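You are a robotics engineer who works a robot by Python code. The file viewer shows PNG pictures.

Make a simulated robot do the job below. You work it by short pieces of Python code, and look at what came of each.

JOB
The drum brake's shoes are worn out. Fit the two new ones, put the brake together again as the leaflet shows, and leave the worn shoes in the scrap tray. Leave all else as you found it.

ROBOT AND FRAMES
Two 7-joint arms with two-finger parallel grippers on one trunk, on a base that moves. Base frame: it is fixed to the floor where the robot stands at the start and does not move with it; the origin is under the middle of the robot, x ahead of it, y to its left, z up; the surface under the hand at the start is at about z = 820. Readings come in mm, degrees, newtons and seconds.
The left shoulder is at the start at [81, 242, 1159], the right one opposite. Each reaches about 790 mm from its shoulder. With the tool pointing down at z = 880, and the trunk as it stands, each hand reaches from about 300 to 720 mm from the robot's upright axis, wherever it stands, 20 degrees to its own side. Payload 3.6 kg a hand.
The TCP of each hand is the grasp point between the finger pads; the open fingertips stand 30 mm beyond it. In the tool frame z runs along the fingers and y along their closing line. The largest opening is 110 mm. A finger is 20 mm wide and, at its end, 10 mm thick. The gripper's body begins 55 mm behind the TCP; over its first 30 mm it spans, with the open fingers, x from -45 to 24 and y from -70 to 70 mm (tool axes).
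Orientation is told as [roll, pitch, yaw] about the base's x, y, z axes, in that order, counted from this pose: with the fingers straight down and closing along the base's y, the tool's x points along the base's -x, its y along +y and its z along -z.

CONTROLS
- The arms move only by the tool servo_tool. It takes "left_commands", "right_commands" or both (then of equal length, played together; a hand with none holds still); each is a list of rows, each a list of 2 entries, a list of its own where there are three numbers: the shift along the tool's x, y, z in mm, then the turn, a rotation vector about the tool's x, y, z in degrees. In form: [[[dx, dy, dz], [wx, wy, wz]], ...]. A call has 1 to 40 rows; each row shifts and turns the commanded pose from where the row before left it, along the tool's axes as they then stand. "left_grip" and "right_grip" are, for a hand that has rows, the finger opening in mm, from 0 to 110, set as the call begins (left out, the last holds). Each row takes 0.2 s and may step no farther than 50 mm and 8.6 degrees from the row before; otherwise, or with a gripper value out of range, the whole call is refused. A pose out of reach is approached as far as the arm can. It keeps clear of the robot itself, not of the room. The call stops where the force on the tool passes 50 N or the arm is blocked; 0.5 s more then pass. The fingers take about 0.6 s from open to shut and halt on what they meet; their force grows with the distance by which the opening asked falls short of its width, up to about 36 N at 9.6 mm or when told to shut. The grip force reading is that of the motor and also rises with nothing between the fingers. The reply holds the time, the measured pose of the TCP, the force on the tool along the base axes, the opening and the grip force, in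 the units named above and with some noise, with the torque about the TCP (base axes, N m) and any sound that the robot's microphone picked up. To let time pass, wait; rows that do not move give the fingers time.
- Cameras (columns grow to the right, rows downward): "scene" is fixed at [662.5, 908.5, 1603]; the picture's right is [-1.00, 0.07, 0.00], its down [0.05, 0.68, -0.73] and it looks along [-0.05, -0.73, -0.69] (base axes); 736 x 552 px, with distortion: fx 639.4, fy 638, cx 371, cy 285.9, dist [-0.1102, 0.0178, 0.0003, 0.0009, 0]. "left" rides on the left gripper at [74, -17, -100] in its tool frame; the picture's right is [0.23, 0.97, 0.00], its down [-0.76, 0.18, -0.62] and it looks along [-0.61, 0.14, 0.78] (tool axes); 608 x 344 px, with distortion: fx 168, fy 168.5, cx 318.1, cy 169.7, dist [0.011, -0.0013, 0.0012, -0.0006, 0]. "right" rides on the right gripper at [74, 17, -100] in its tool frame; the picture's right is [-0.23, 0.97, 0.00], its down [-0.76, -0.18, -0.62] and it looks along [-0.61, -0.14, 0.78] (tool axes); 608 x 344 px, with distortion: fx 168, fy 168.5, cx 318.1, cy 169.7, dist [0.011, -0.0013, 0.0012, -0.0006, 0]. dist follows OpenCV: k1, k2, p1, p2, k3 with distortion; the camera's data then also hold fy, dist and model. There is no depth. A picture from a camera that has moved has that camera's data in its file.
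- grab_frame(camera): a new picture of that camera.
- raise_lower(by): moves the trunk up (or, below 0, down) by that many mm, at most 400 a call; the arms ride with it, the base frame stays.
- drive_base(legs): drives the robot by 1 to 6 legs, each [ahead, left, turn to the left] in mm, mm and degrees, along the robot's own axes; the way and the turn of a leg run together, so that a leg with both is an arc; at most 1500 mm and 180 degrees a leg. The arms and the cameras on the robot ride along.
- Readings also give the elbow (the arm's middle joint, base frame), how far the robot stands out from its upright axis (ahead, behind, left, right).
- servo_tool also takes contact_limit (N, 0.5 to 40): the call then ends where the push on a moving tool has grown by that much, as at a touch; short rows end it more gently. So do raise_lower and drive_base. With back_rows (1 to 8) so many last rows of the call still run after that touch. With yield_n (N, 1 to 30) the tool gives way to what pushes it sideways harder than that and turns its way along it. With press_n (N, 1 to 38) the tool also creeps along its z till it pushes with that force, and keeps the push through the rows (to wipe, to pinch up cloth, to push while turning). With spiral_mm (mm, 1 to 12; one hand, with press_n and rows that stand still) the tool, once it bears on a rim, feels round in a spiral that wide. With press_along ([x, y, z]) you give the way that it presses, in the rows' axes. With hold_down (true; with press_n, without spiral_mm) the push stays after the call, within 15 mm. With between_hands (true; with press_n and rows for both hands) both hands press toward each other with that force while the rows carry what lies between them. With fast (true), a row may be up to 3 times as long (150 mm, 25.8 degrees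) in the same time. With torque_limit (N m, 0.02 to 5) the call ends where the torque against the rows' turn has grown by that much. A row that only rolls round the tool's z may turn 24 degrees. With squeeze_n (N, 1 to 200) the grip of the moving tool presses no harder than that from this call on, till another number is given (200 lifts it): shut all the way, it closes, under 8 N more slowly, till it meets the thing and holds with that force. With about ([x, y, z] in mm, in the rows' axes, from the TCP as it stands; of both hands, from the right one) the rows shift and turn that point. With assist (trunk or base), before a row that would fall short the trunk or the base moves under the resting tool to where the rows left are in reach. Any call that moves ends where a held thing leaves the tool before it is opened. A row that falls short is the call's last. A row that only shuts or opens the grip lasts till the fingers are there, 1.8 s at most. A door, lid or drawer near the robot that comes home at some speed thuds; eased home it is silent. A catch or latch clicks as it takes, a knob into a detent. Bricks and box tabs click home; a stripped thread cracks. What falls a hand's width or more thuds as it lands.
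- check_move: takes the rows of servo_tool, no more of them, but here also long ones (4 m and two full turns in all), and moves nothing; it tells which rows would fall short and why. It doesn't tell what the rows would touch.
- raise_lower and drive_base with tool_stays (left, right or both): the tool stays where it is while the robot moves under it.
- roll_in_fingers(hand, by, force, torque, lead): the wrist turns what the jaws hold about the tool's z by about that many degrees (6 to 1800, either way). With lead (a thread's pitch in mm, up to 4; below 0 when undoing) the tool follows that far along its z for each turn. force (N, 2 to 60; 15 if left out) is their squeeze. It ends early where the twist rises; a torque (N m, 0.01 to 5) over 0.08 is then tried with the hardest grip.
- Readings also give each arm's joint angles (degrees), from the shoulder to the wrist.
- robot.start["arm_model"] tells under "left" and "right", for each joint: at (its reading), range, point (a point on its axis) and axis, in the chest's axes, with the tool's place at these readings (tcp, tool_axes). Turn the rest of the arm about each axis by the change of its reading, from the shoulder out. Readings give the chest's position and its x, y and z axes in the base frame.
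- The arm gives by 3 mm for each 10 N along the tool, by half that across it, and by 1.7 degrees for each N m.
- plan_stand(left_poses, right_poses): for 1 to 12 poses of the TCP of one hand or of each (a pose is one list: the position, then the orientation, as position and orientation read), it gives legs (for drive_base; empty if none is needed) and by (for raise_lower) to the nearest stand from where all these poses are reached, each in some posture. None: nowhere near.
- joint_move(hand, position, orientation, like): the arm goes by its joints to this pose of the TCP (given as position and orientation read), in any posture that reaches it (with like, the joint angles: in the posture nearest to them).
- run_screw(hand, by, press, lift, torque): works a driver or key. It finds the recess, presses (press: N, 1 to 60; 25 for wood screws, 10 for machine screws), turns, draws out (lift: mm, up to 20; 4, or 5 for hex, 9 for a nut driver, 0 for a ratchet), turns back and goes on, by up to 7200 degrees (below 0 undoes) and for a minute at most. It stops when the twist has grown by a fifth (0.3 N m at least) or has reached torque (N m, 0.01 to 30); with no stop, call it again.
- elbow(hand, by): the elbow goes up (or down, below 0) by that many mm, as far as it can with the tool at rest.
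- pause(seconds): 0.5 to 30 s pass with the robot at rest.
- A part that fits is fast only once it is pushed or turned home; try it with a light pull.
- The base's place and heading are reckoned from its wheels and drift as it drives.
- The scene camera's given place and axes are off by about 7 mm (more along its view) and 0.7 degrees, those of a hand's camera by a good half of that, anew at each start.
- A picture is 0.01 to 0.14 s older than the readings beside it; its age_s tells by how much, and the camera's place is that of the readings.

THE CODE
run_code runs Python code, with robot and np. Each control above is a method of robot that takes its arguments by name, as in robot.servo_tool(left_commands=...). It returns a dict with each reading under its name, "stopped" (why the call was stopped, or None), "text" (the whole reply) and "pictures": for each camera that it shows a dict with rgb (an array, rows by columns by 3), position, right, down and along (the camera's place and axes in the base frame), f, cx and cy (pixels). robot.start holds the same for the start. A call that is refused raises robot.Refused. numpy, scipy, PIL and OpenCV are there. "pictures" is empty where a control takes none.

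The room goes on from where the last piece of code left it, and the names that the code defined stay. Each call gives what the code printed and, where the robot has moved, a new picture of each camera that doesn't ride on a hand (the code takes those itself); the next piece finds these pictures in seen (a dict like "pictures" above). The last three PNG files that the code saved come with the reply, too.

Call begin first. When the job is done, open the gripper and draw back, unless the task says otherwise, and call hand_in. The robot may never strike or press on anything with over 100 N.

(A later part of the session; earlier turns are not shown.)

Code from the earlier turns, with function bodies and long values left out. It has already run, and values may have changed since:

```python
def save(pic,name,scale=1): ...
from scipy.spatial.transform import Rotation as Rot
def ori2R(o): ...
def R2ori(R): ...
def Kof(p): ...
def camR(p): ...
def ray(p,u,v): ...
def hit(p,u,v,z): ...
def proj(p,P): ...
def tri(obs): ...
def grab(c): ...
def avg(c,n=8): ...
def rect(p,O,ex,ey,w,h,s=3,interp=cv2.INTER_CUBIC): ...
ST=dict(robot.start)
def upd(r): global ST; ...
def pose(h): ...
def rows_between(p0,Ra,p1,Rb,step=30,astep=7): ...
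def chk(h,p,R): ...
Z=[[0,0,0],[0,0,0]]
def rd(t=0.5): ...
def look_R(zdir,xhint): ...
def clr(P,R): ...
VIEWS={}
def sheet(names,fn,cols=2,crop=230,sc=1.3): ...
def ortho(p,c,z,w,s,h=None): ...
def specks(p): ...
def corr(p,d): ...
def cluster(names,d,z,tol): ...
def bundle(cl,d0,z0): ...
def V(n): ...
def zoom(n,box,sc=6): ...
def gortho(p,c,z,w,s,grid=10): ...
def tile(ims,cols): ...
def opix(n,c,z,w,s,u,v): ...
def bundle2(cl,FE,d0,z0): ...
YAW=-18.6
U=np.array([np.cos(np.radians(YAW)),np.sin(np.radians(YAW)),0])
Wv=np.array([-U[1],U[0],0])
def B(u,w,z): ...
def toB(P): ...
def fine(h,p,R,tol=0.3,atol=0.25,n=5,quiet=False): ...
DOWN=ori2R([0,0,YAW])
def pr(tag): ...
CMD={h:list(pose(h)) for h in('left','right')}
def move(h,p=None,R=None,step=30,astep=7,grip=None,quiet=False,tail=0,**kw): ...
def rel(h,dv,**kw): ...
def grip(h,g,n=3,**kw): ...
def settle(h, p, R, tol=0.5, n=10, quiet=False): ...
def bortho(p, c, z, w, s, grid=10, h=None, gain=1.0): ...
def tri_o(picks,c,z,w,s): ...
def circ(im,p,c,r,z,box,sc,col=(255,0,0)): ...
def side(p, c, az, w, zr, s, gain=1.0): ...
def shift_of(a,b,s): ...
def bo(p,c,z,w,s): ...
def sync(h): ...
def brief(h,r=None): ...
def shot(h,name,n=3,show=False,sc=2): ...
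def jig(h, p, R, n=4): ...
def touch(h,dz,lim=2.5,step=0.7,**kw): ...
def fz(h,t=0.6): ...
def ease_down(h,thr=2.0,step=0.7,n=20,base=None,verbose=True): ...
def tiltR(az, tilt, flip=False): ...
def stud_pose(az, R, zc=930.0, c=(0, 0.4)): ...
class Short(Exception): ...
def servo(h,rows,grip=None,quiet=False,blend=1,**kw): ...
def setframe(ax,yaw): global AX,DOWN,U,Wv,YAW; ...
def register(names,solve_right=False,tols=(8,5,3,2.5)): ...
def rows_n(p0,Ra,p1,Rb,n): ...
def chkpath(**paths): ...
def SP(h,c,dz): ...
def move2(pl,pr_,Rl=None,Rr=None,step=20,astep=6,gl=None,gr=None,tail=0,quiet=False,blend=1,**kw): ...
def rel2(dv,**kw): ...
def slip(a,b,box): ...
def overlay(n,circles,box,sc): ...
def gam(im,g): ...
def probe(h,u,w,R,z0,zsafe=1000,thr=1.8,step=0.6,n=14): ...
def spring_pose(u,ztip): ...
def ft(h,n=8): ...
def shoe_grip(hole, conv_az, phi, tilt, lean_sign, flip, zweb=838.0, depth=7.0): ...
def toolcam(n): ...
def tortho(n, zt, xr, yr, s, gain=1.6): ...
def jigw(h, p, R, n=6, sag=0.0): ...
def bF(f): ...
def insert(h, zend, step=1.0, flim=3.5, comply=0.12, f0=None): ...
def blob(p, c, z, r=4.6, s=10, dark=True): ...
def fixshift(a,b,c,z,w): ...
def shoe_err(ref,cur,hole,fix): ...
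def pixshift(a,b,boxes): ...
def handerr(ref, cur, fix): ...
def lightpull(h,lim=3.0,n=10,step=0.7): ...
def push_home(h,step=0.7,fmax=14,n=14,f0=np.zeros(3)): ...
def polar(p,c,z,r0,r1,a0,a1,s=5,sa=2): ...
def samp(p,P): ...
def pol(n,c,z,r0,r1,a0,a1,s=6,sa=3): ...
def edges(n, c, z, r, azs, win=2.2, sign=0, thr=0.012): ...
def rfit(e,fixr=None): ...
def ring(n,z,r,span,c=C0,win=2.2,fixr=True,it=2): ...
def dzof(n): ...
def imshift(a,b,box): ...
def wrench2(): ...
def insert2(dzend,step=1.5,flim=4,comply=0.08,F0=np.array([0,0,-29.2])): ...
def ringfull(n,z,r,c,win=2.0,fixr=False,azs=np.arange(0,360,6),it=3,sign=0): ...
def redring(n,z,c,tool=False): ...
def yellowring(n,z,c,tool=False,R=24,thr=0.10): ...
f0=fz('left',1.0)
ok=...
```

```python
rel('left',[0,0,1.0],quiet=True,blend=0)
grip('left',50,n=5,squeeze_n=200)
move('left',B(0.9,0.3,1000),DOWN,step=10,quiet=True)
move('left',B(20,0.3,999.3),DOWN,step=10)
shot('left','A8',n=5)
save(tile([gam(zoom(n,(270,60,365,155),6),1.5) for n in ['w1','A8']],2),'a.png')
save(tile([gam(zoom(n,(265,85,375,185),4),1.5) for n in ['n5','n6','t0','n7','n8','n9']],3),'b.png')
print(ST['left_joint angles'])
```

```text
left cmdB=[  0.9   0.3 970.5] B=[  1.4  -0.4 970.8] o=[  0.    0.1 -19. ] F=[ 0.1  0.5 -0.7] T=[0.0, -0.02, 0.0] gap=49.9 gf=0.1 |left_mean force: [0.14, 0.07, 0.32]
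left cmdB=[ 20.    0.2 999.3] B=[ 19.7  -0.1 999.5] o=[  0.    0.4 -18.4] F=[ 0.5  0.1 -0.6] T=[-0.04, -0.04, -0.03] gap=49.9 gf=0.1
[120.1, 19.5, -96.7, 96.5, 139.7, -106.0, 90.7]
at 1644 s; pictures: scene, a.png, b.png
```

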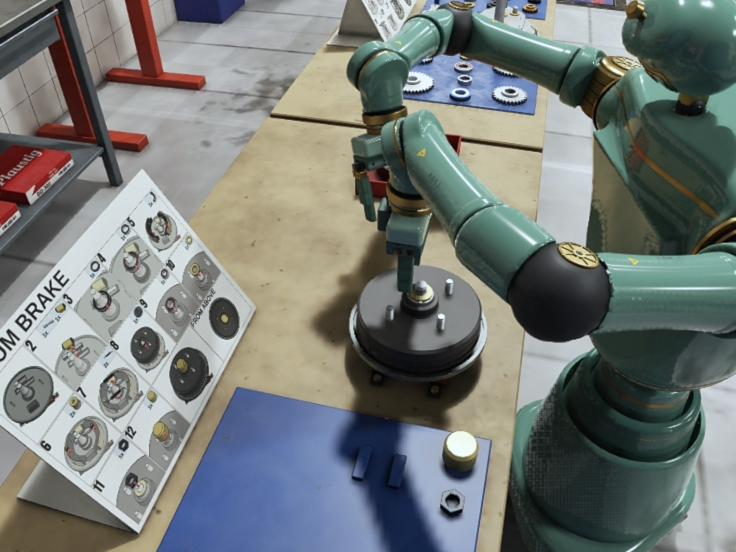

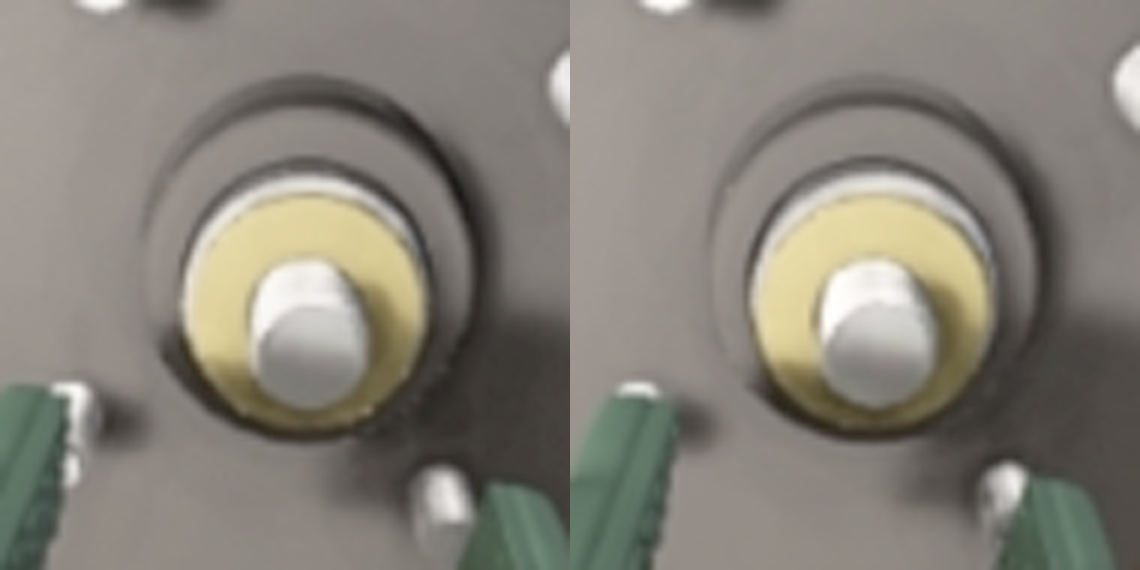

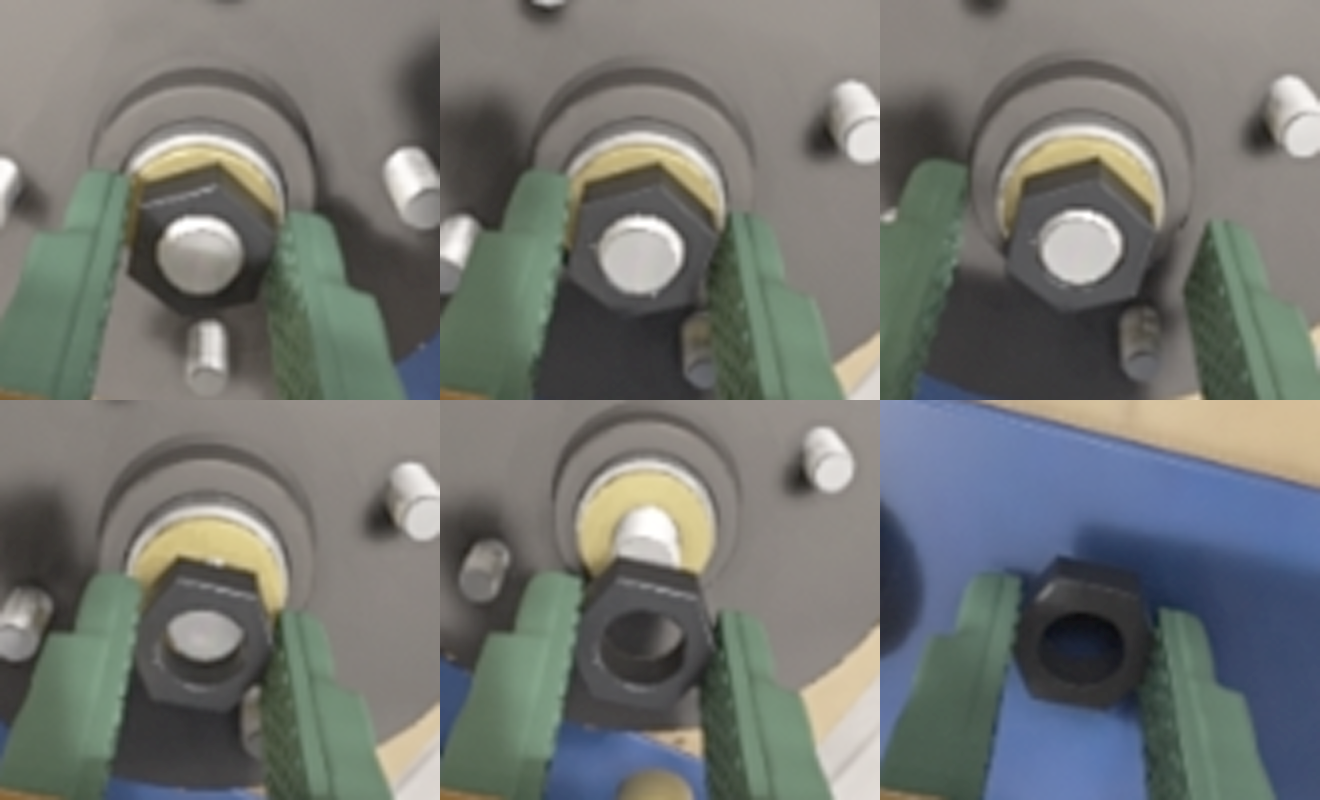

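```python
move('left',B(20,0.3,1020),DOWN,quiet=True)
move('left',B(-97.5,265.2,1000),DOWN,quiet=True,grip=46)
move('left',B(-97.5,265.2,895),DOWN,quiet=True)
jig('left',B(-97.5,265.2,875),DOWN,n=4)
shot('left','A9',n=5)
save(tile([bortho(V('n9'),(-98.5,266.9),836.9,50,12,gain=1.8),bortho(V('A9'),(-97.5,265.2),836.9,50,12,gain=1.8)],2),'a.png')
print(toB(VIEWS['A9']['tcp']))
```

```text
left cmdB=[-97.3 265.2 874.8] B=[-96.1 265.4 873.4] o=[ -0.2  -0.1 -18.6] F=[ 0.  -0.3  0. ] T=[-0.02, -0.03, -0.01] gap=46.3 gf=0.1
[-97.05 265.24 874.42]
at 1651 s; pictures: scene, a.png
```

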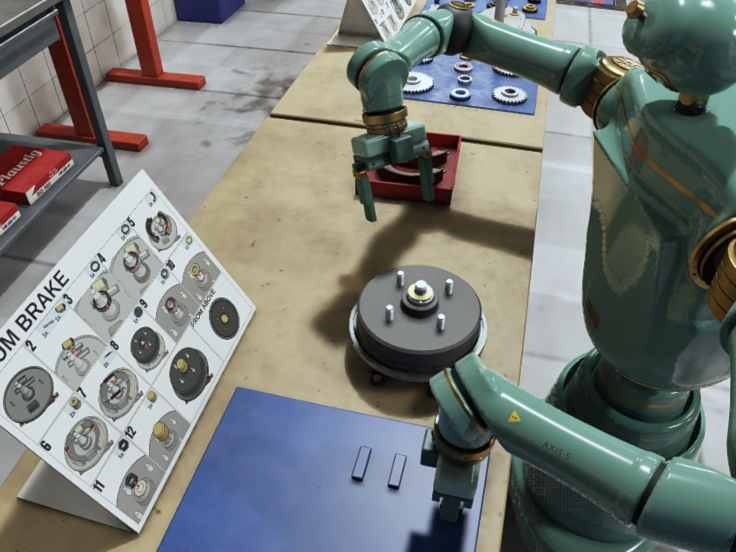

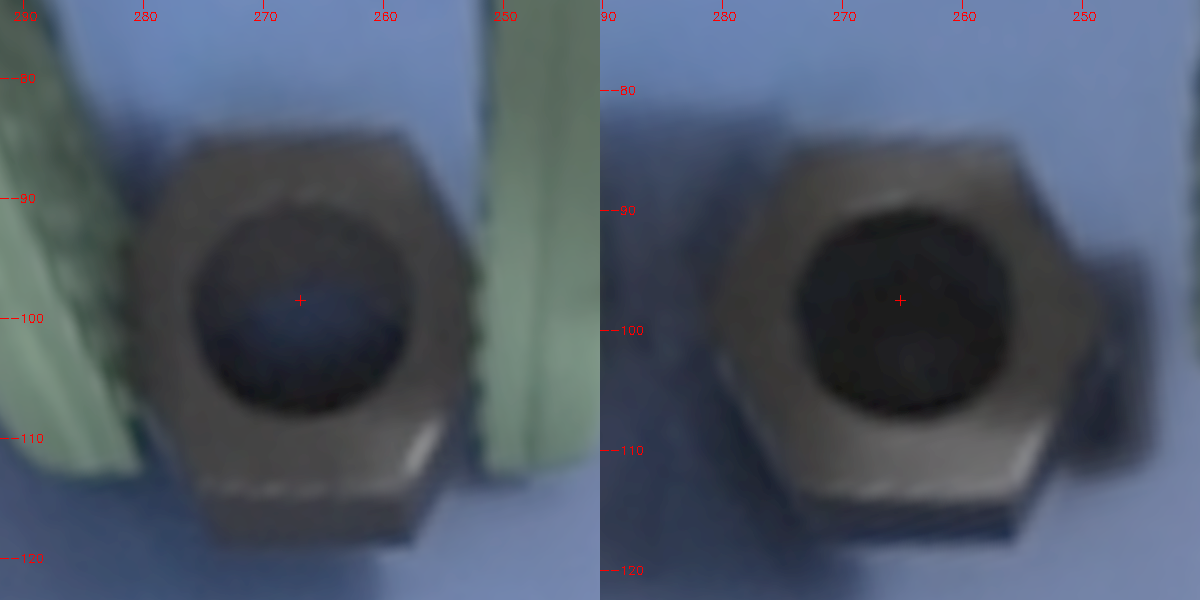

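```python
move('left',B(-98.8,264.8,864),DOWN,quiet=True,step=5,blend=0,grip=42)
move('left',B(-98.8,264.8,857.1),DOWN,step=3,blend=0,tail=2)
grip('left',0,n=5)
rel('left',[0,0,4],step=2,blend=0,quiet=True)
rel('left',[0,0,30],step=8,blend=0,tail=2)
shot('left','A10',n=6)
save(tile([tortho(n,20.2,(-22,22),(-22,22),10,gain=2.0) for n in ['n6','n8','A10']],3),'a.png')
```

```text
left cmdB=[-98.8 264.8 857.1] B=[-97.5 265.  856.7] o=[ -0.2   0.  -18.6] F=[ 0.5  0.3 -0.4] T=[-0.01, 0.02, -0.01] gap=42.1 gf=0.1 |left_mean force: [-0.07, 0.64, 0.05]
left cmdB=[-98.8 264.8 857.1] B=[-97.3 264.5 857.2] o=[  0.1   0.1 -18.5] F=[0.3 0.3 1.3] T=[-0.04, 0.01, -0.01] gap=29.0 gf=35.7 |left_mean force: [0.36, -0.24, 0.67]
left cmdB=[-98.8 264.8 891.1] B=[-96.5 264.7 890.6] o=[  0.1   0.1 -18.5] F=[-0.4  0.5 -0.4] T=[0.01, 0.03, -0.01] gap=29.0 gf=36.1 |left_mean force: [0.04, 0.1, -0.01]
at 1657 s; pictures: scene, a.png
```

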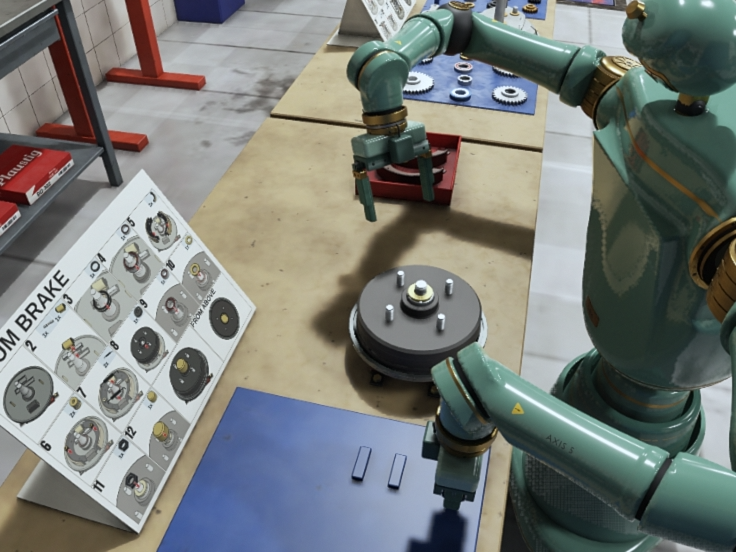

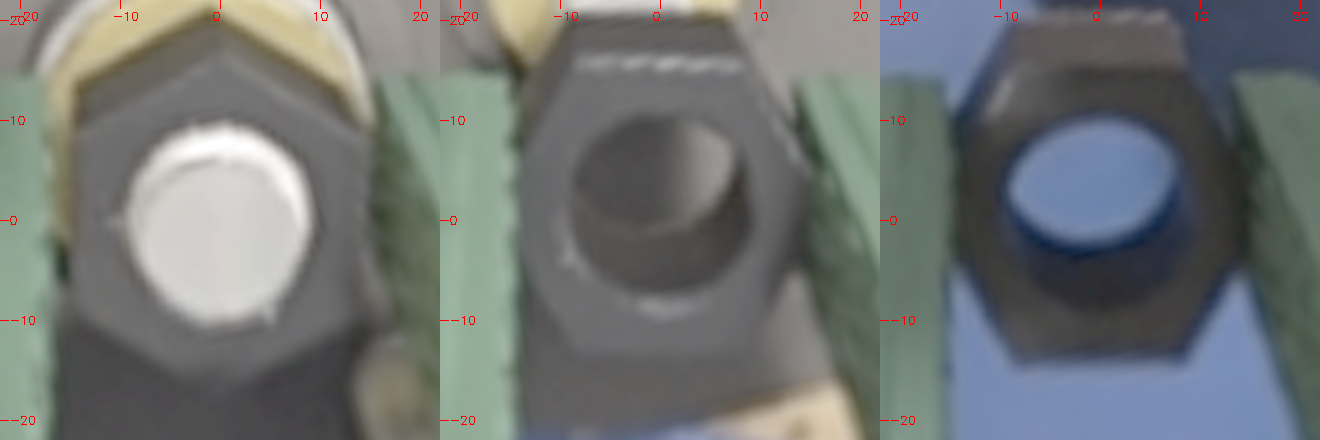

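```python
def hubtcp(n):
    t=toB(VIEWS[n]['tcp']);R=VIEWS[n]['Rt'];x=R[:,0];a0=np.degrees(np.arctan2(x@Wv,x@U))
    a=ringfull(n,932.3,27.4,t[:2],azs=np.arange(a0-70,a0+71,5),fixr=True)
    return (a[0]-t[:2]).round(2),a[2:],t.round(1)
for n in ['b1','z29','z30','A5','A6','A7','n5','n6','a1']:print(n,hubtcp(n))
move('left',B(-98.8,264.8,1020),DOWN,quiet=True)
move('left',B(1.4,0.3,1020),DOWN,quiet=True)
jig('left',B(1.4,0.3,996),DOWN,n=6)
shot('left','A11',n=6);print(hubtcp('A11'))
save(gam(zoom('A11',(270,90,365,175),8),1.8),'a.png')
```

```text
b1 (array([-0.84,  0.05]), (0.1, 29), array([  0. ,   1.8, 964. ]))
z29 (array([ 0.21, -0.59]), (0.1, 27), array([  0.1,   0.9, 964.8]))
z30 (array([-0.29, -0.39]), (0.11, 29), array([   1. ,    0.6, 1000.2]))
A5 (array([-0.41, -0.26]), (0.11, 29), array([  1. ,  -0.2, 995.4]))
A6 (array([-0.4 , -0.01]), (0.1, 29), array([  0.6,   0.1, 985.1]))
A7 (array([-0.79, -0.48]), (0.09, 28), array([  0.9,   0.2, 970.3]))
n5 (array([ 0.09, -0.21]), (0.11, 29), array([ -0.5,   1.6, 979. ]))
n6 (array([ 0.52, -0.43]), (0.11, 29), array([ -0.2,   1.5, 978.3]))
a1 (array([-0.34,  0.65]), (0.1, 25), array([  -0.1,    1.1, 1009.3]))
left cmdB=[  1.5   0.3 995.9] B=[  1.9   0.4 995.2] o=[  0.1   0.1 -18.5] F=[ 0.4 -0.1 -1.3] T=[0.01, 0.03, 0.0] gap=29.0 gf=36.5
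(array([-0.84,  0.54]), (0.11, 29), array([  1.6,   0.1, 995.5]))
at 1665 s; pictures: scene, a.png
```

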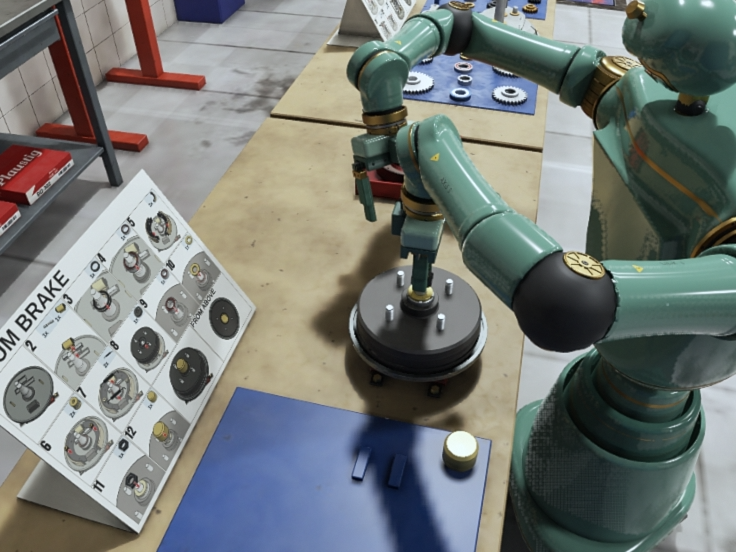

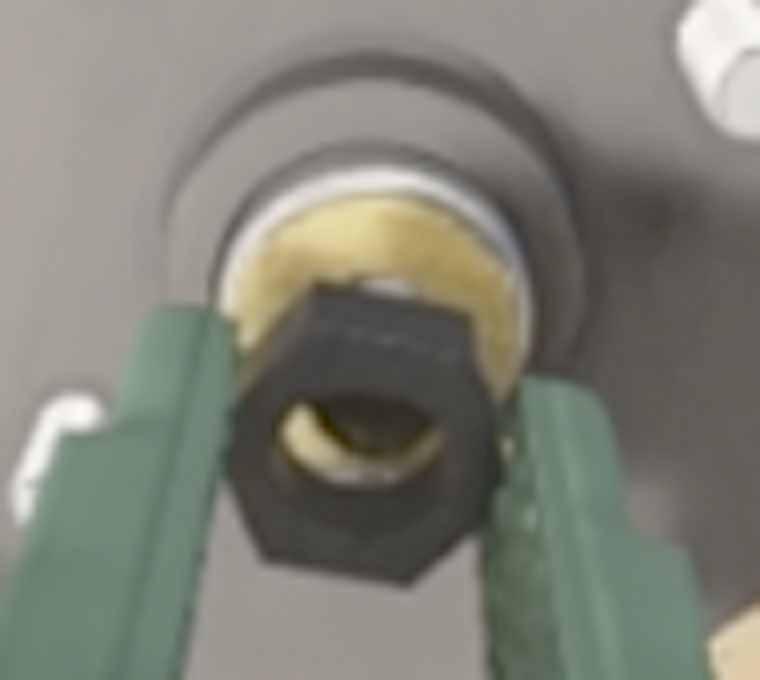

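```python
rel('left',0.65*Wv+0.05*U,quiet=True,blend=0,tail=1)
f0=fz('left',1.0)
ok=insert('left',979,step=0.9,flim=2.0,comply=0.12,f0=f0);print(ok)
shot('left','A12',n=5);print(hubtcp('A12'))
save(tile([gam(zoom(n,(270,90,365,175),6),1.8) for n in ['n7','A12']],2),'a.png')
```

```text
[  1.5   1.  995. ] 994.9 [0.5 0.3 0.1] [-0.6 -1.3 -1. ] 
   [  1.5   1.  994.1] 993.6 [-0.1  0.3 -0.1] [-1.6  1.6 -1. ] 
   [  1.5   1.  993.2] 993.0 [ 0.6 -0.3  0.3] [ 0.  0. -1.] 
   [  1.5   1.  992.3] 991.2 [ 0.2  0.1 -0. ] [-1.   2.8 -3. ] 
   [  1.5   1.  991.4] 990.8 [ 0.2 -0.   0.6] [ 2.5  1.9 -1. ] 
   [  1.5   1.  990.5] 990.7 [1.3 0.7 1.8] [ 2.9 -5.4 -4. ] 
   [  1.7   1.  989.6] 987.8 [0.  0.4 0.2] [-3.2 -0.  -2. ] 
   [  1.7   1.  988.7] 987.7 [ 0.6  0.  -0.5] [ 1.6 -1.6  0. ] 
   [  1.7   1.  987.8] 987.3 [-0.1  0.2  0.4] [ 1.9 -2.5  1. ] 
   [  1.7   1.  986.9] 986.6 [ 0.6 -0.1  0.5] [ 1.3 -0.6 -2. ] 
   [  1.7   1.  986. ] 985.7 [0.1 0.3 0.1] [ 0.  0. -1.] 
   [  1.7   1.  985.1] 986.8 [ 0.   0.  -0.1] [-0.6 -1.3 -4. ] 
   [  1.7   1.  984.2] 984.5 [0.9 0.5 0.2] [-1.3 -5.7 -1. ] 
   [  1.7   1.  983.3] 984.2 [2.5 0.3 0.1] [-2.8 -7.3  3. ] 
   [  2.    1.1 982.4] 984.2 [2.2 0.4 2.4] [-4.1 -3.5  6. ] 
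False
(array([-1.5 , -0.75]), (0.11, 29), array([  2. ,   0.9, 983.2]))
at 1678 s; pictures: scene, a.png
```

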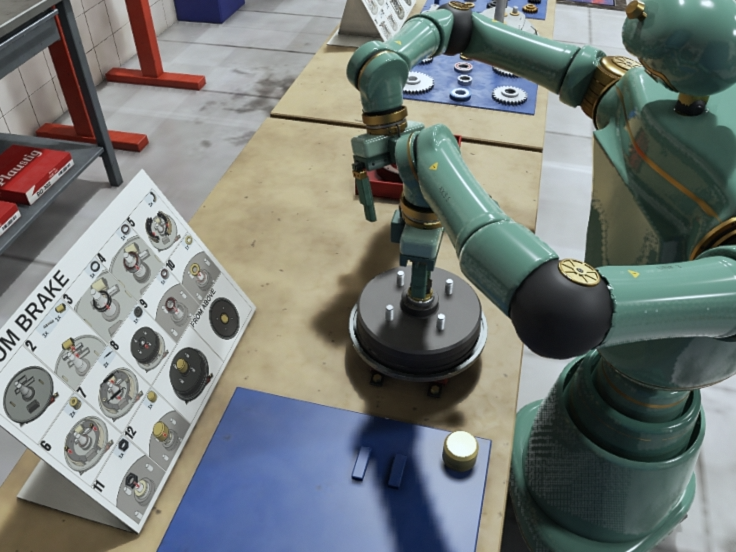

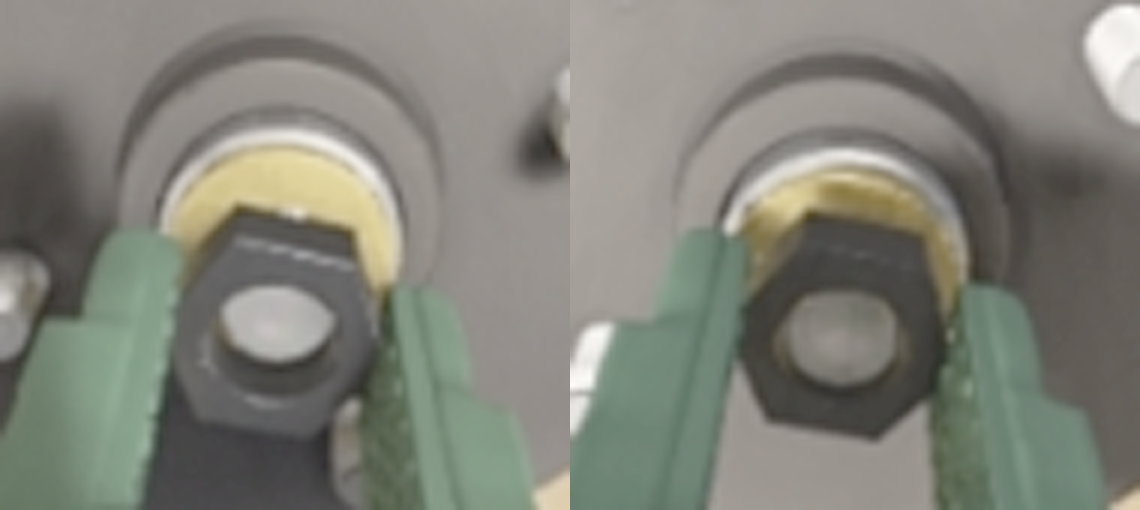

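```python
def screw(h,deg,axis,pitch=1.5,dstep=7.5,tail=2,**kw):
    # deg>0: clockwise seen from above, about the upright line through axis (base xyz)
    p0,R0=CMD[h];n=int(np.ceil(abs(deg)/dstep));rows=[];pa,Ra=p0.copy(),R0.copy()
    for k in range(1,n+1):
        th=deg*k/n;Q=Rot.from_rotvec([0,0,-np.radians(th)]).as_matrix()
        p=axis+Q@(p0-axis);p[2]=p0[2]-pitch*th/360;R=Q@R0
        rows.append([(Ra.T@(p-pa)).tolist(),np.degrees(Rot.from_matrix(Ra.T@R).as_rotvec()).tolist()]);pa,Ra=p,R
    r=servo(h,rows+[Z]*tail,quiet=True,blend=0,**kw)
    f=np.array(r.get(h+'_mean force',r[h+'_ft_force']))
    print('  scr',toB(CMD[h][0]).round(2),'z',ST[h+'_position'][2],'yaw',ST[h+'_orientation'][2],'F',bF(f),'T',ST[h+'_torque'],'gap',ST[h+'_finger_gap'],'j7',ST[h+'_joint angles'][6],r['stopped'] or '',r.get('heard',''))
    return r,f
rel('left',0.25*U,quiet=True,blend=0,tail=2)
AXN=CMD['left'][0]+CMD['left'][1]@np.array([0.9,-0.2,0]);print(toB(AXN))
for i in range(3):
    r,f=screw('left',60,AXN,torque_limit=0.15)
    if r['stopped']:break
shot('left','A13',n=4);print(hubtcp('A13'))
save(tile([gam(zoom(n,(270,90,365,175),6),1.8) for n in ['A12','A13']],2),'a.png')
```

```text
[  1.31   0.89 982.41]
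  scr [  1.94   0.21 982.16] z 983.9 yaw -78.5 F [ 1.4 -0.2  1.8] T [0.0, -0.01, -0.02] gap 29.0 j7 43.1  
  scr [  1.04   0.01 981.91] z 983.0 yaw -138.6 F [1.3 0.8 1.7] T [-0.01, 0.0, 0.02] gap 29.0 j7 -6.7  
  scr [  0.41   0.69 981.66] z 982.7 yaw 161.4 F [1.3 0.6 1.7] T [0.03, -0.02, 0.02] gap 29.0 j7 -64.2  
(array([1.72, 0.13]), (0.18, 28), array([  0.8,   0.8, 982.9]))
at 1685 s; pictures: scene, a.png
```

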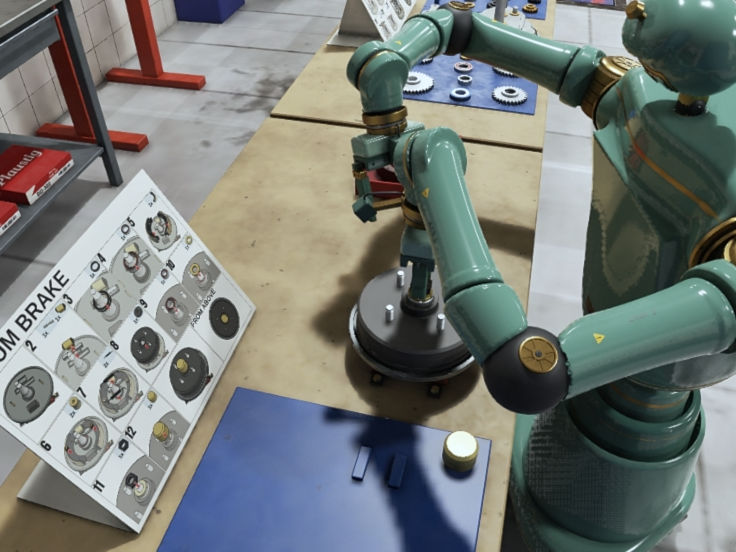

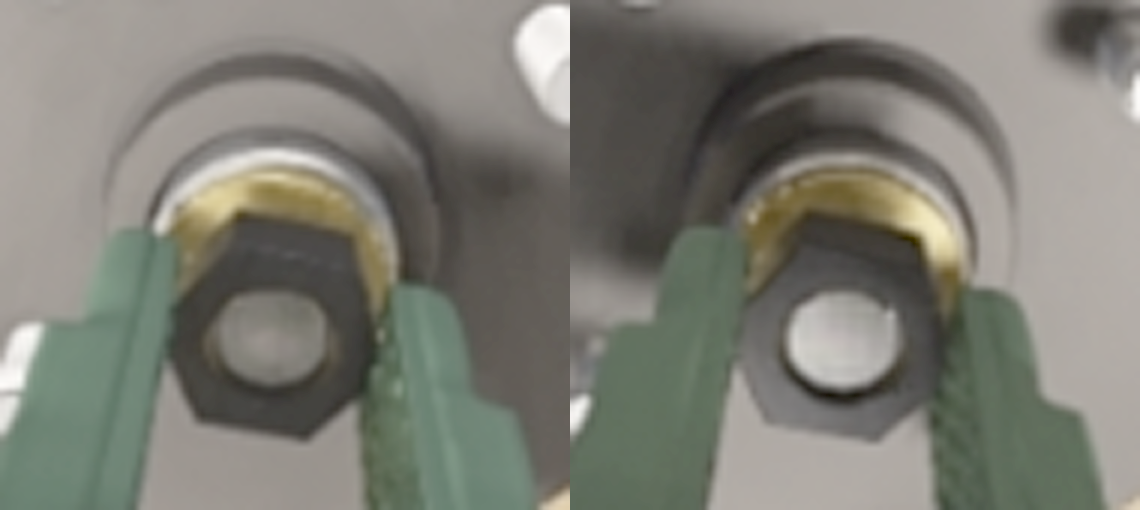

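```python
AXN=AXN+0.2*U+0.05*Wv
rel('left',0.2*U+0.05*Wv,quiet=True,blend=0)
r,f=screw('left',60,AXN,torque_limit=0.15)
z0=CMD['left'][0][2]
lightpull('left',lim=1.8,n=4,step=0.6)
TOT=240
def regrip(z,back=240,g=42):
    grip('left',g,n=2,quiet=True)
    p=AXN.copy();p[2]=z
    move('left',p,quiet=True,blend=0)
    n=int(np.ceil(back/24))
    servo('left',[[[0,0,0],[0,0,-back/n]]]*n+[Z],quiet=True,blend=0)
    r=grip('left',0,n=4,quiet=True)
    print('  regrip',toB(CMD['left'][0]).round(2),ST['left_position'][2],ST['left_orientation'],'F',bF(np.array(r['left_mean force'])),ST['left_torque'],'gap',ST['left_finger_gap'])
regrip(z0+0.4)
r,f=screw('left',240,AXN,torque_limit=0.15);TOT+=240
shot('left','A14',n=4)
save(tile([gam(zoom(n,(270,90,365,175),6),1.8) for n in ['A13','A14']],2),'a.png')
```

```text
scr [  0.89   1.62 981.41] z 982.5 yaw 101.1 F [ 1.4  0.2 -1.4] T [0.02, -0.01, -0.02] gap 29.0 j7 -125.8  
  pull 982.0 982.5 [1.02, -0.71, -1.84] 
  regrip [  1.51   0.94 981.81] 982.9 [-0.1, -0.2, -18.7] F [-1.2 -0.   0.2] [0.04, 0.01, 0.01] gap 29.2
  scr [  1.51   0.94 980.81] z 981.3 yaw 101.5 F [ 0.9 -0.3 -0.2] T [-0.02, 0.08, 0.02] gap 29.2 j7 -125.6
at 1701 s; pictures: scene, a.png
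```

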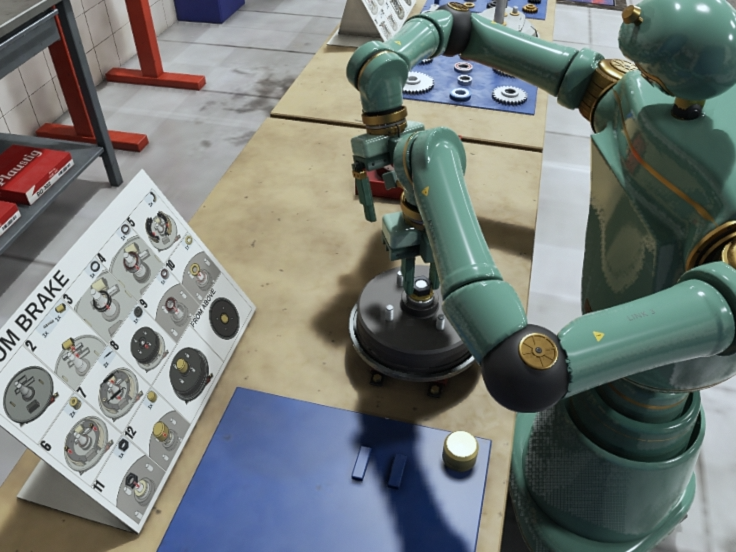

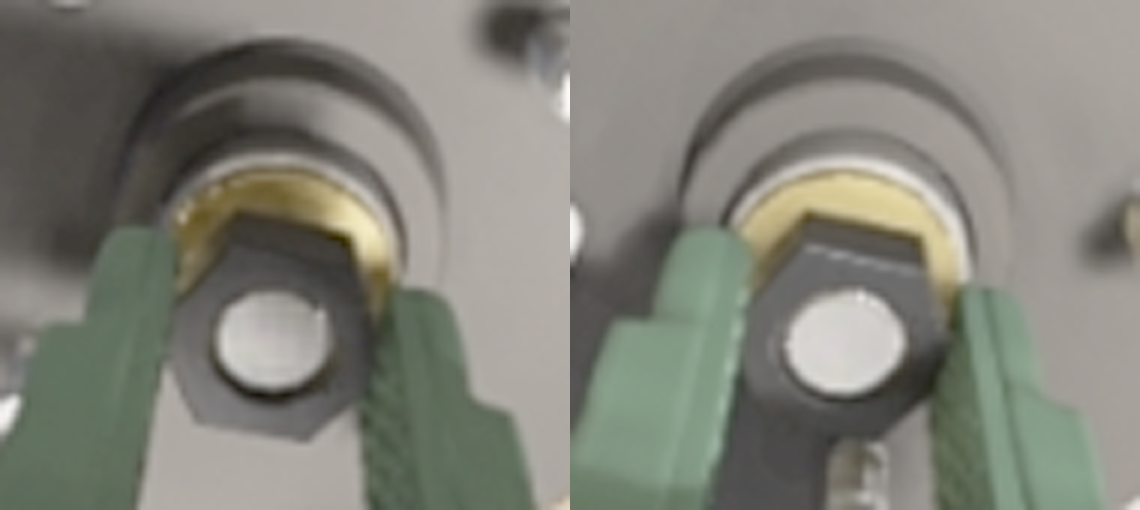

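```python
for k in range(5):
    regrip(CMD['left'][0][2])
    y0=ST['left_orientation'][2]
    r,f=screw('left',240,AXN,torque_limit=0.15)
    d=(y0-ST['left_orientation'][2])%360;TOT+=d;print('total',round(TOT))
    if r['stopped']:break
shot('left','A15',n=4)
save(tile([gam(zoom(n,(270,90,365,175),6),1.8) for n in ['n5','A15']],2),'a.png')
```

```text
regrip [  1.51   0.94 980.81] 983.8 [0.2, -0.1, -18.7] F [-1.2  1.   1.3] [0.05, 0.0, 0.0] gap 29.0
  scr [  1.51   0.94 979.81] z 982.0 yaw 101.5 F [ 1.7  0.3 -0. ] T [0.0, 0.21, 0.01] gap 29.0 j7 -124.4  
total 720
  regrip [  1.51   0.94 979.81] 982.0 [0.1, 0.0, -18.6] F [-1.7  0.5 -0. ] [0.04, -0.02, 0.03] gap 28.9
  scr [  1.51   0.94 978.81] z 980.2 yaw 101.2 F [-2.8 -1.   0. ] T [-0.01, 0.13, 0.02] gap 28.9 j7 -124.8  
total 960
  regrip [  1.51   0.94 978.81] 981.5 [0.0, -0.3, -18.7] F [0.9 0.8 1.4] [0.01, -0.02, 0.02] gap 29.2
  scr [  1.51   0.94 977.81] z 981.7 yaw 101.2 F [-0.7  2.4 -0.1] T [0.05, 0.05, 0.0] gap 29.2 j7 -124.2  
total 1200
  regrip [  1.51   0.94 977.81] 982.2 [0.1, -0.2, -18.7] F [-1.9  0.3  0.1] [0.03, -0.03, -0.01] gap 29.1
left cmdB=[  0.3   0.9 981.4] B=[  0.3   0.9 981.4] o=[  0.1   0.1 116.2] F=[0.4 0.7 0. ] T=[-0.01, -0.01, -0.18] gap=29.1 gf=35.5 STOP:stopped in row 32 (left hand): the torque grew by the amount asked; the commanded pose is now the measured one
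  scr [  0.28   0.91 981.4 ] z 981.4 yaw 116.2 F [0.2 0.8 0. ] T [-0.01, -0.01, -0.18] gap 29.1 j7 -111.8 stopped in row 32 (left hand): the torque grew by the amount asked; the commanded pose is now the measured one 
total 1425
at 1749 s; pictures: scene, a.png
```

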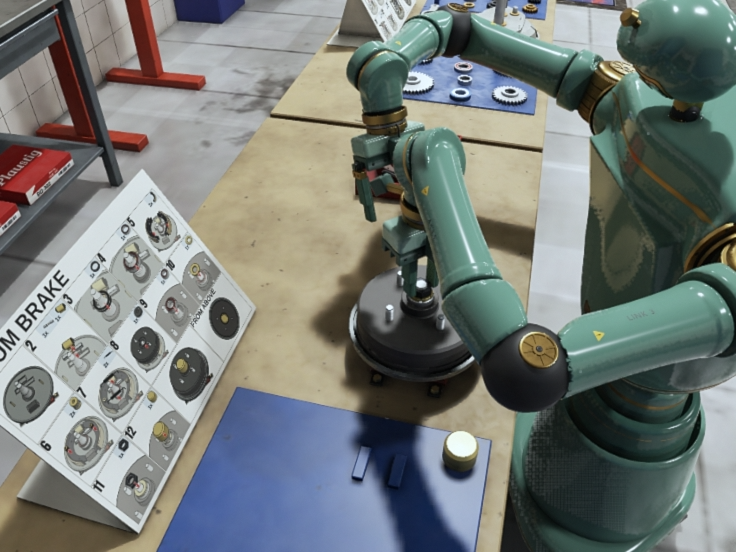

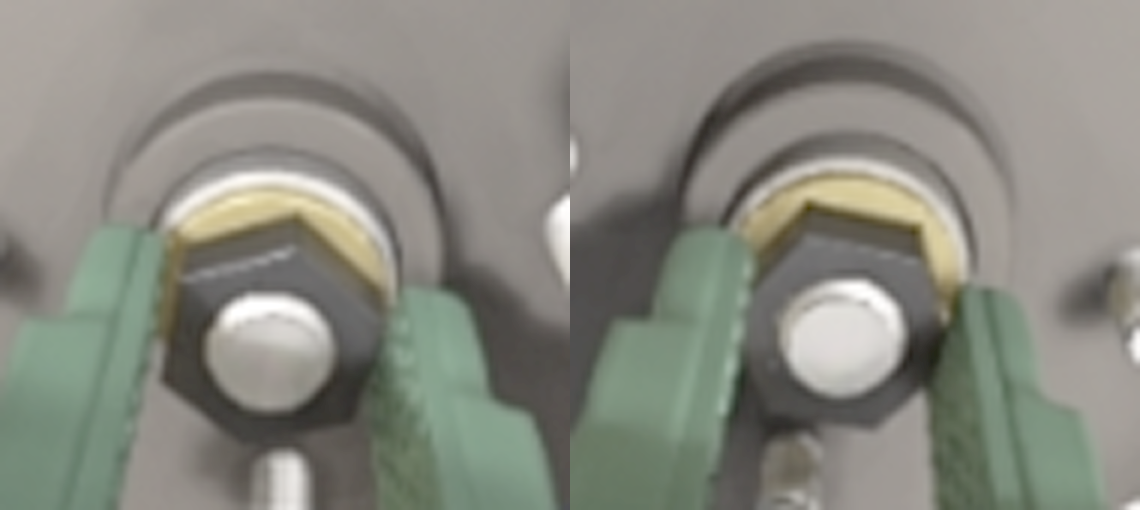

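```python
grip('left',42,n=3)
sync('left')
servo('left',[[[0,0,0],[0,0,-24]]]*7+[[[0,0,0],[0,0,-12]]]+[Z],quiet=True,blend=0)
sync('left')
Rn=Rot.from_rotvec([0,0,np.radians(ST['left_orientation'][2]-YAW)]).as_matrix()@DOWN
jig('left',B(1.2,0.7,977.6),Rn,n=4)
shot('left','A16',n=4);print(hubtcp('A16'))
r=grip('left',0,n=5)
ax=CMD['left'][0].copy()
for i in range(14):
    r,f=screw('left',0.7,ax,pitch=0,tail=3)
    tz=np.mean([rd(0.5)['left_torque'][2] for _ in range(2)]);print('    tz',round(tz,3))
    if abs(tz)>0.38 or 'heard' in r:break
shot('left','A17',n=4)
save(tile([gam(zoom(n,(270,90,365,175),5),1.8) for n in ['n5','A16','A17']],3),'a.png')
```

```text
left cmdB=[  0.3   0.9 981.4] B=[ -0.    0.8 981.8] o=[  0.1   0.  116.8] F=[ 0.2 -0.2  0.4] T=[-0.03, -0.02, 0.01] gap=42.3 gf=0.1 |left_mean force: [0.2, -0.09, -0.23]
left cmdB=[  1.5   0.5 977.9] B=[  2.7  -0.2 978.9] o=[  0.    0.1 -63.2] F=[-0.3  0.4  0. ] T=[0.0, -0.02, 0.0] gap=42.3 gf=0.1
(array([0.34, 0.9 ]), (0.47, 29), array([  2. ,  -0. , 978.7]))
left cmdB=[  1.5   0.5 977.9] B=[  2.9   0.2 978.7] o=[  0.1   0.1 -63.2] F=[ 2.  -0.2  2.3] T=[0.0, -0.06, -0.06] gap=29.4 gf=35.8 |left_mean force: [1.03, 0.21, 1.63]
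  scr [  1.51   0.53 977.86] z 978.7 yaw -63.6 F [1.3 0.8 2. ] T [-0.01, 0.02, 0.18] gap 29.4 j7 38.3  
    tz 0.21
  scr [  1.51   0.53 977.86] z 978.7 yaw -64.2 F [1.2 0.4 2.2] T [0.03, -0.08, 0.2] gap 29.4 j7 37.7  
    tz 0.18
  scr [  1.51   0.53 977.86] z 978.7 yaw -65.0 F [1.5 0.9 2.2] T [0.03, -0.03, 0.2] gap 29.4 j7 37.2  
    tz 0.185
  scr [  1.51   0.53 977.86] z 978.7 yaw -65.5 F [0.8 0.4 1.4] T [-0.01, -0.29, 0.21] gap 29.3 j7 36.6  
    tz 0.195
  scr [  1.51   0.53 977.86] z 978.7 yaw -66.4 F [1.1 1.  1.9] T [0.04, -0.08, 0.23] gap 29.3 j7 36.1  
    tz 0.22
  scr [  1.51   0.53 977.86] z 978.7 yaw -66.9 F [1.8 0.4 1.9] T [0.03, -0.04, 0.21] gap 29.3 j7 35.6  
    tz 0.2
  scr [  1.51   0.53 977.86] z 978.7 yaw -67.5 F [1.6 0.6 1.8] T [0.0, -0.02, 0.21] gap 29.3 j7 35.1  
    tz 0.235
  scr [  1.51   0.53 977.86] z 978.7 yaw -68.4 F [1.7 0.  2.2] T [-0.03, -0.04, 0.26] gap 29.3 j7 34.3  
    tz 0.245
  scr [  1.51   0.53 977.86] z 978.7 yaw -68.9 F [1.4 0.4 2. ] T [-0.02, -0.06, 0.27] gap 29.3 j7 33.9  
    tz 0.245
  scr [  1.51   0.53 977.86] z 978.7 yaw -69.8 F [1.8 0.2 1.6] T [0.0, -0.03, 0.27] gap 29.3 j7 33.2  
    tz 0.265
  scr [  1.51   0.53 977.86] z 978.7 yaw -70.4 F [1.3 0.6 1.9] T [0.01, -0.03, 0.25] gap 29.3 j7 32.7  
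    tz 0.275
  scr [  1.51   0.53 977.86] z 978.7 yaw -71.1 F [1.4 0.6 1.5] T [0.0, -0.03, 0.24] gap 29.3 j7 32.0  
    tz 0.295
  scr [  1.51   0.53 977.86] z 978.7 yaw -71.6 F [1.2 0.7 2. ] T [0.01, -0.02, 0.29] gap 29.3 j7 31.6  
    tz 0.295
  scr [  1.51   0.53 977.86] z 978.7 yaw -72.5 F [1.4 0.6 1.7] T [0.02, -0.04, 0.31] gap 29.3 j7 31.0  
    tz 0.305
at 1782 s; pictures: scene, a.png
```

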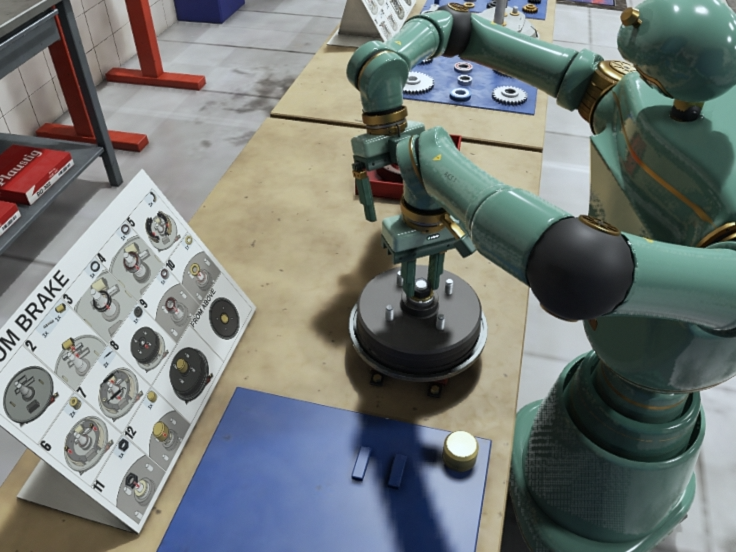

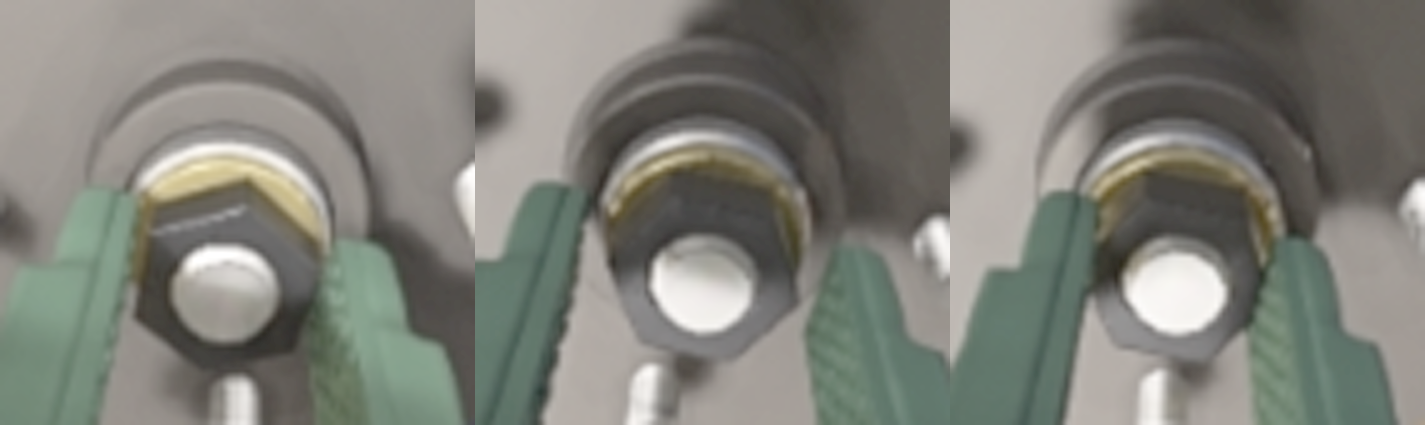

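```python
save(tile([bortho(V(n),(0,1.6) if n[0]=='n' else (1.3,0.4),956.5,50,9,gain=1.8) for n in ['n1','n2','n3','n5','A16','A17']],3),'a.png')
```

```text
at 1782 s; pictures: a.png
```

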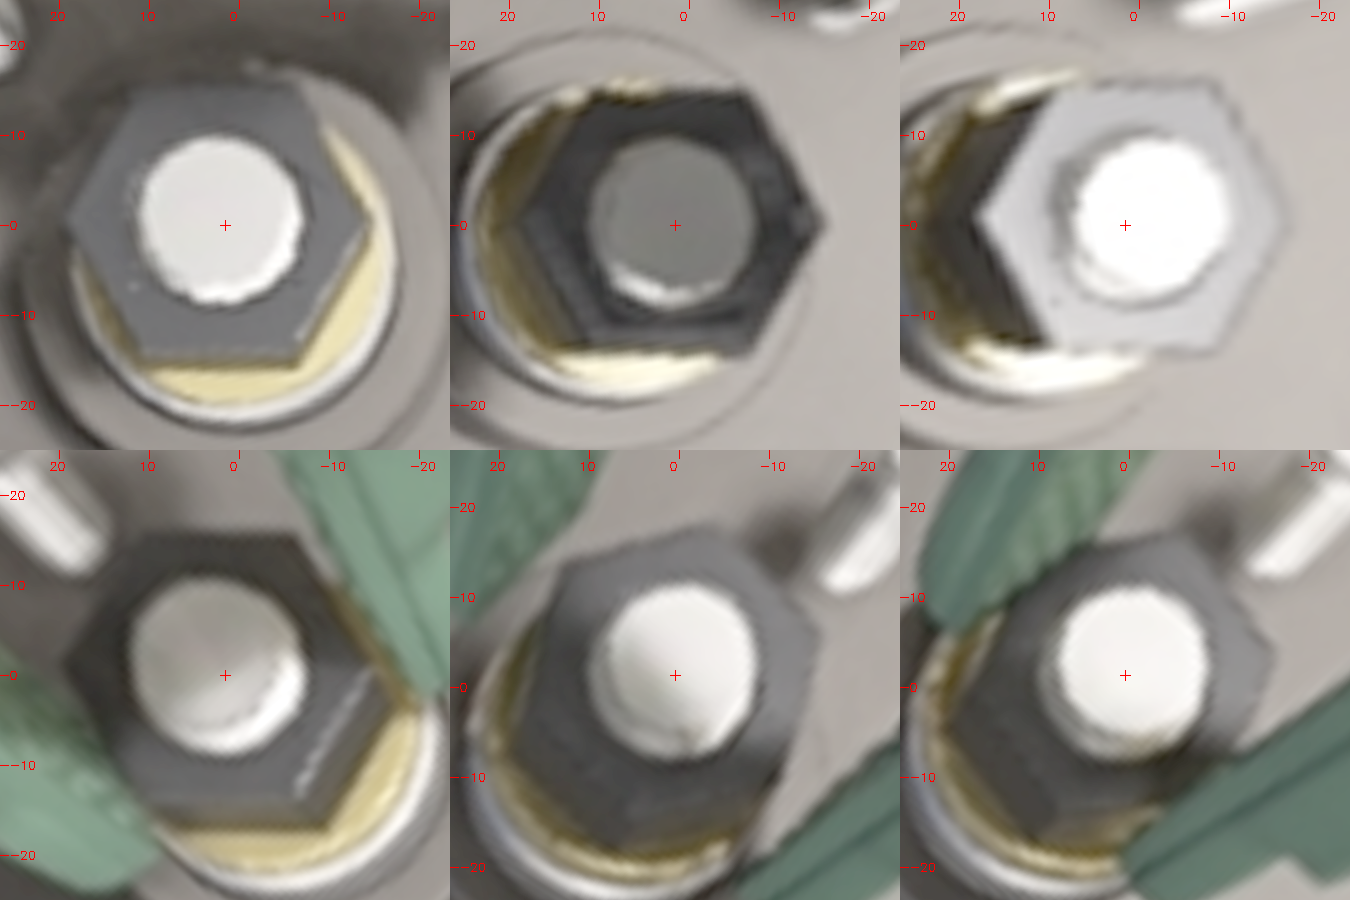

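```python
for i in range(7):
    r,f=screw('left',1.1,ax,pitch=0,tail=3)
    tz=np.mean([rd(0.5)['left_torque'][2] for _ in range(2)]);print('    tz',round(tz,3))
    if abs(tz)>0.45 or 'heard' in r:break
grip('left',46,n=4)
sync('left')
rel('left',[0,0,25],step=8,quiet=True)
move('left',B(35.5,0.6,995),DOWN)
shot('left','A18',n=6)
save(tile([bortho(V(n),(0,1.6) if n[0]=='n' else (1.3,0.4),956.5,60,10,gain=1.8) for n in ['n1','A18']],2),'a.png')
save(tile([gam(zoom(n,(265,80,375,180),4),1.5) for n in ['a1','a2','a3','a4']],2),'b.png')
```

```text
scr [  1.51   0.53 977.86] z 978.7 yaw -73.4 F [1.3 0.3 2.1] T [0.01, -0.05, 0.27] gap 29.3 j7 30.2  
    tz 0.29
  scr [  1.51   0.53 977.86] z 978.7 yaw -74.8 F [1.3 0.5 1.9] T [-0.02, -0.02, 0.32] gap 29.3 j7 29.1  
    tz 0.32
  scr [  1.51   0.53 977.86] z 978.7 yaw -75.8 F [1.5 0.1 2. ] T [-0.01, -0.04, 0.32] gap 29.3 j7 28.3  
    tz 0.285
  scr [  1.51   0.53 977.86] z 978.7 yaw -76.8 F [-1.9 -0.1  1.3] T [-0.02, -0.28, 0.32] gap 29.3 j7 27.3  
    tz 0.295
  scr [  1.51   0.53 977.86] z 978.6 yaw -78.0 F [-2.5 -0.4  1.3] T [-0.03, -0.01, 0.35] gap 29.3 j7 26.3  
    tz 0.32
  scr [  1.51   0.53 977.86] z 978.6 yaw -78.9 F [-2.5 -0.5  1.1] T [0.01, 0.0, 0.31] gap 29.3 j7 25.6  
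    tz 0.31
  scr [  1.51   0.53 977.86] z 978.6 yaw -79.7 F [-2.5 -0.9  0.7] T [-0.01, 0.0, 0.57] gap 29.3 j7 24.9  
    tz 0.555
left cmdB=[  1.5   0.5 977.9] B=[  1.9   0.6 977.7] o=[  0.1   0.1 -80.6] F=[ 0.2 -0.1 -0.2] T=[0.03, -0.01, 0.01] gap=46.1 gf=0.1 |left_mean force: [-0.51, 0.0, 0.24]
left cmdB=[ 35.4   0.6 994.8] B=[ 35.3   0.6 994.5] o=[ -0.1   0.4 -18.8] F=[-1.1 -0.2  0.5] T=[0.0, 0.02, 0.01] gap=46.1 gf=0.0
at 1801 s; pictures: scene, a.png, b.png
```

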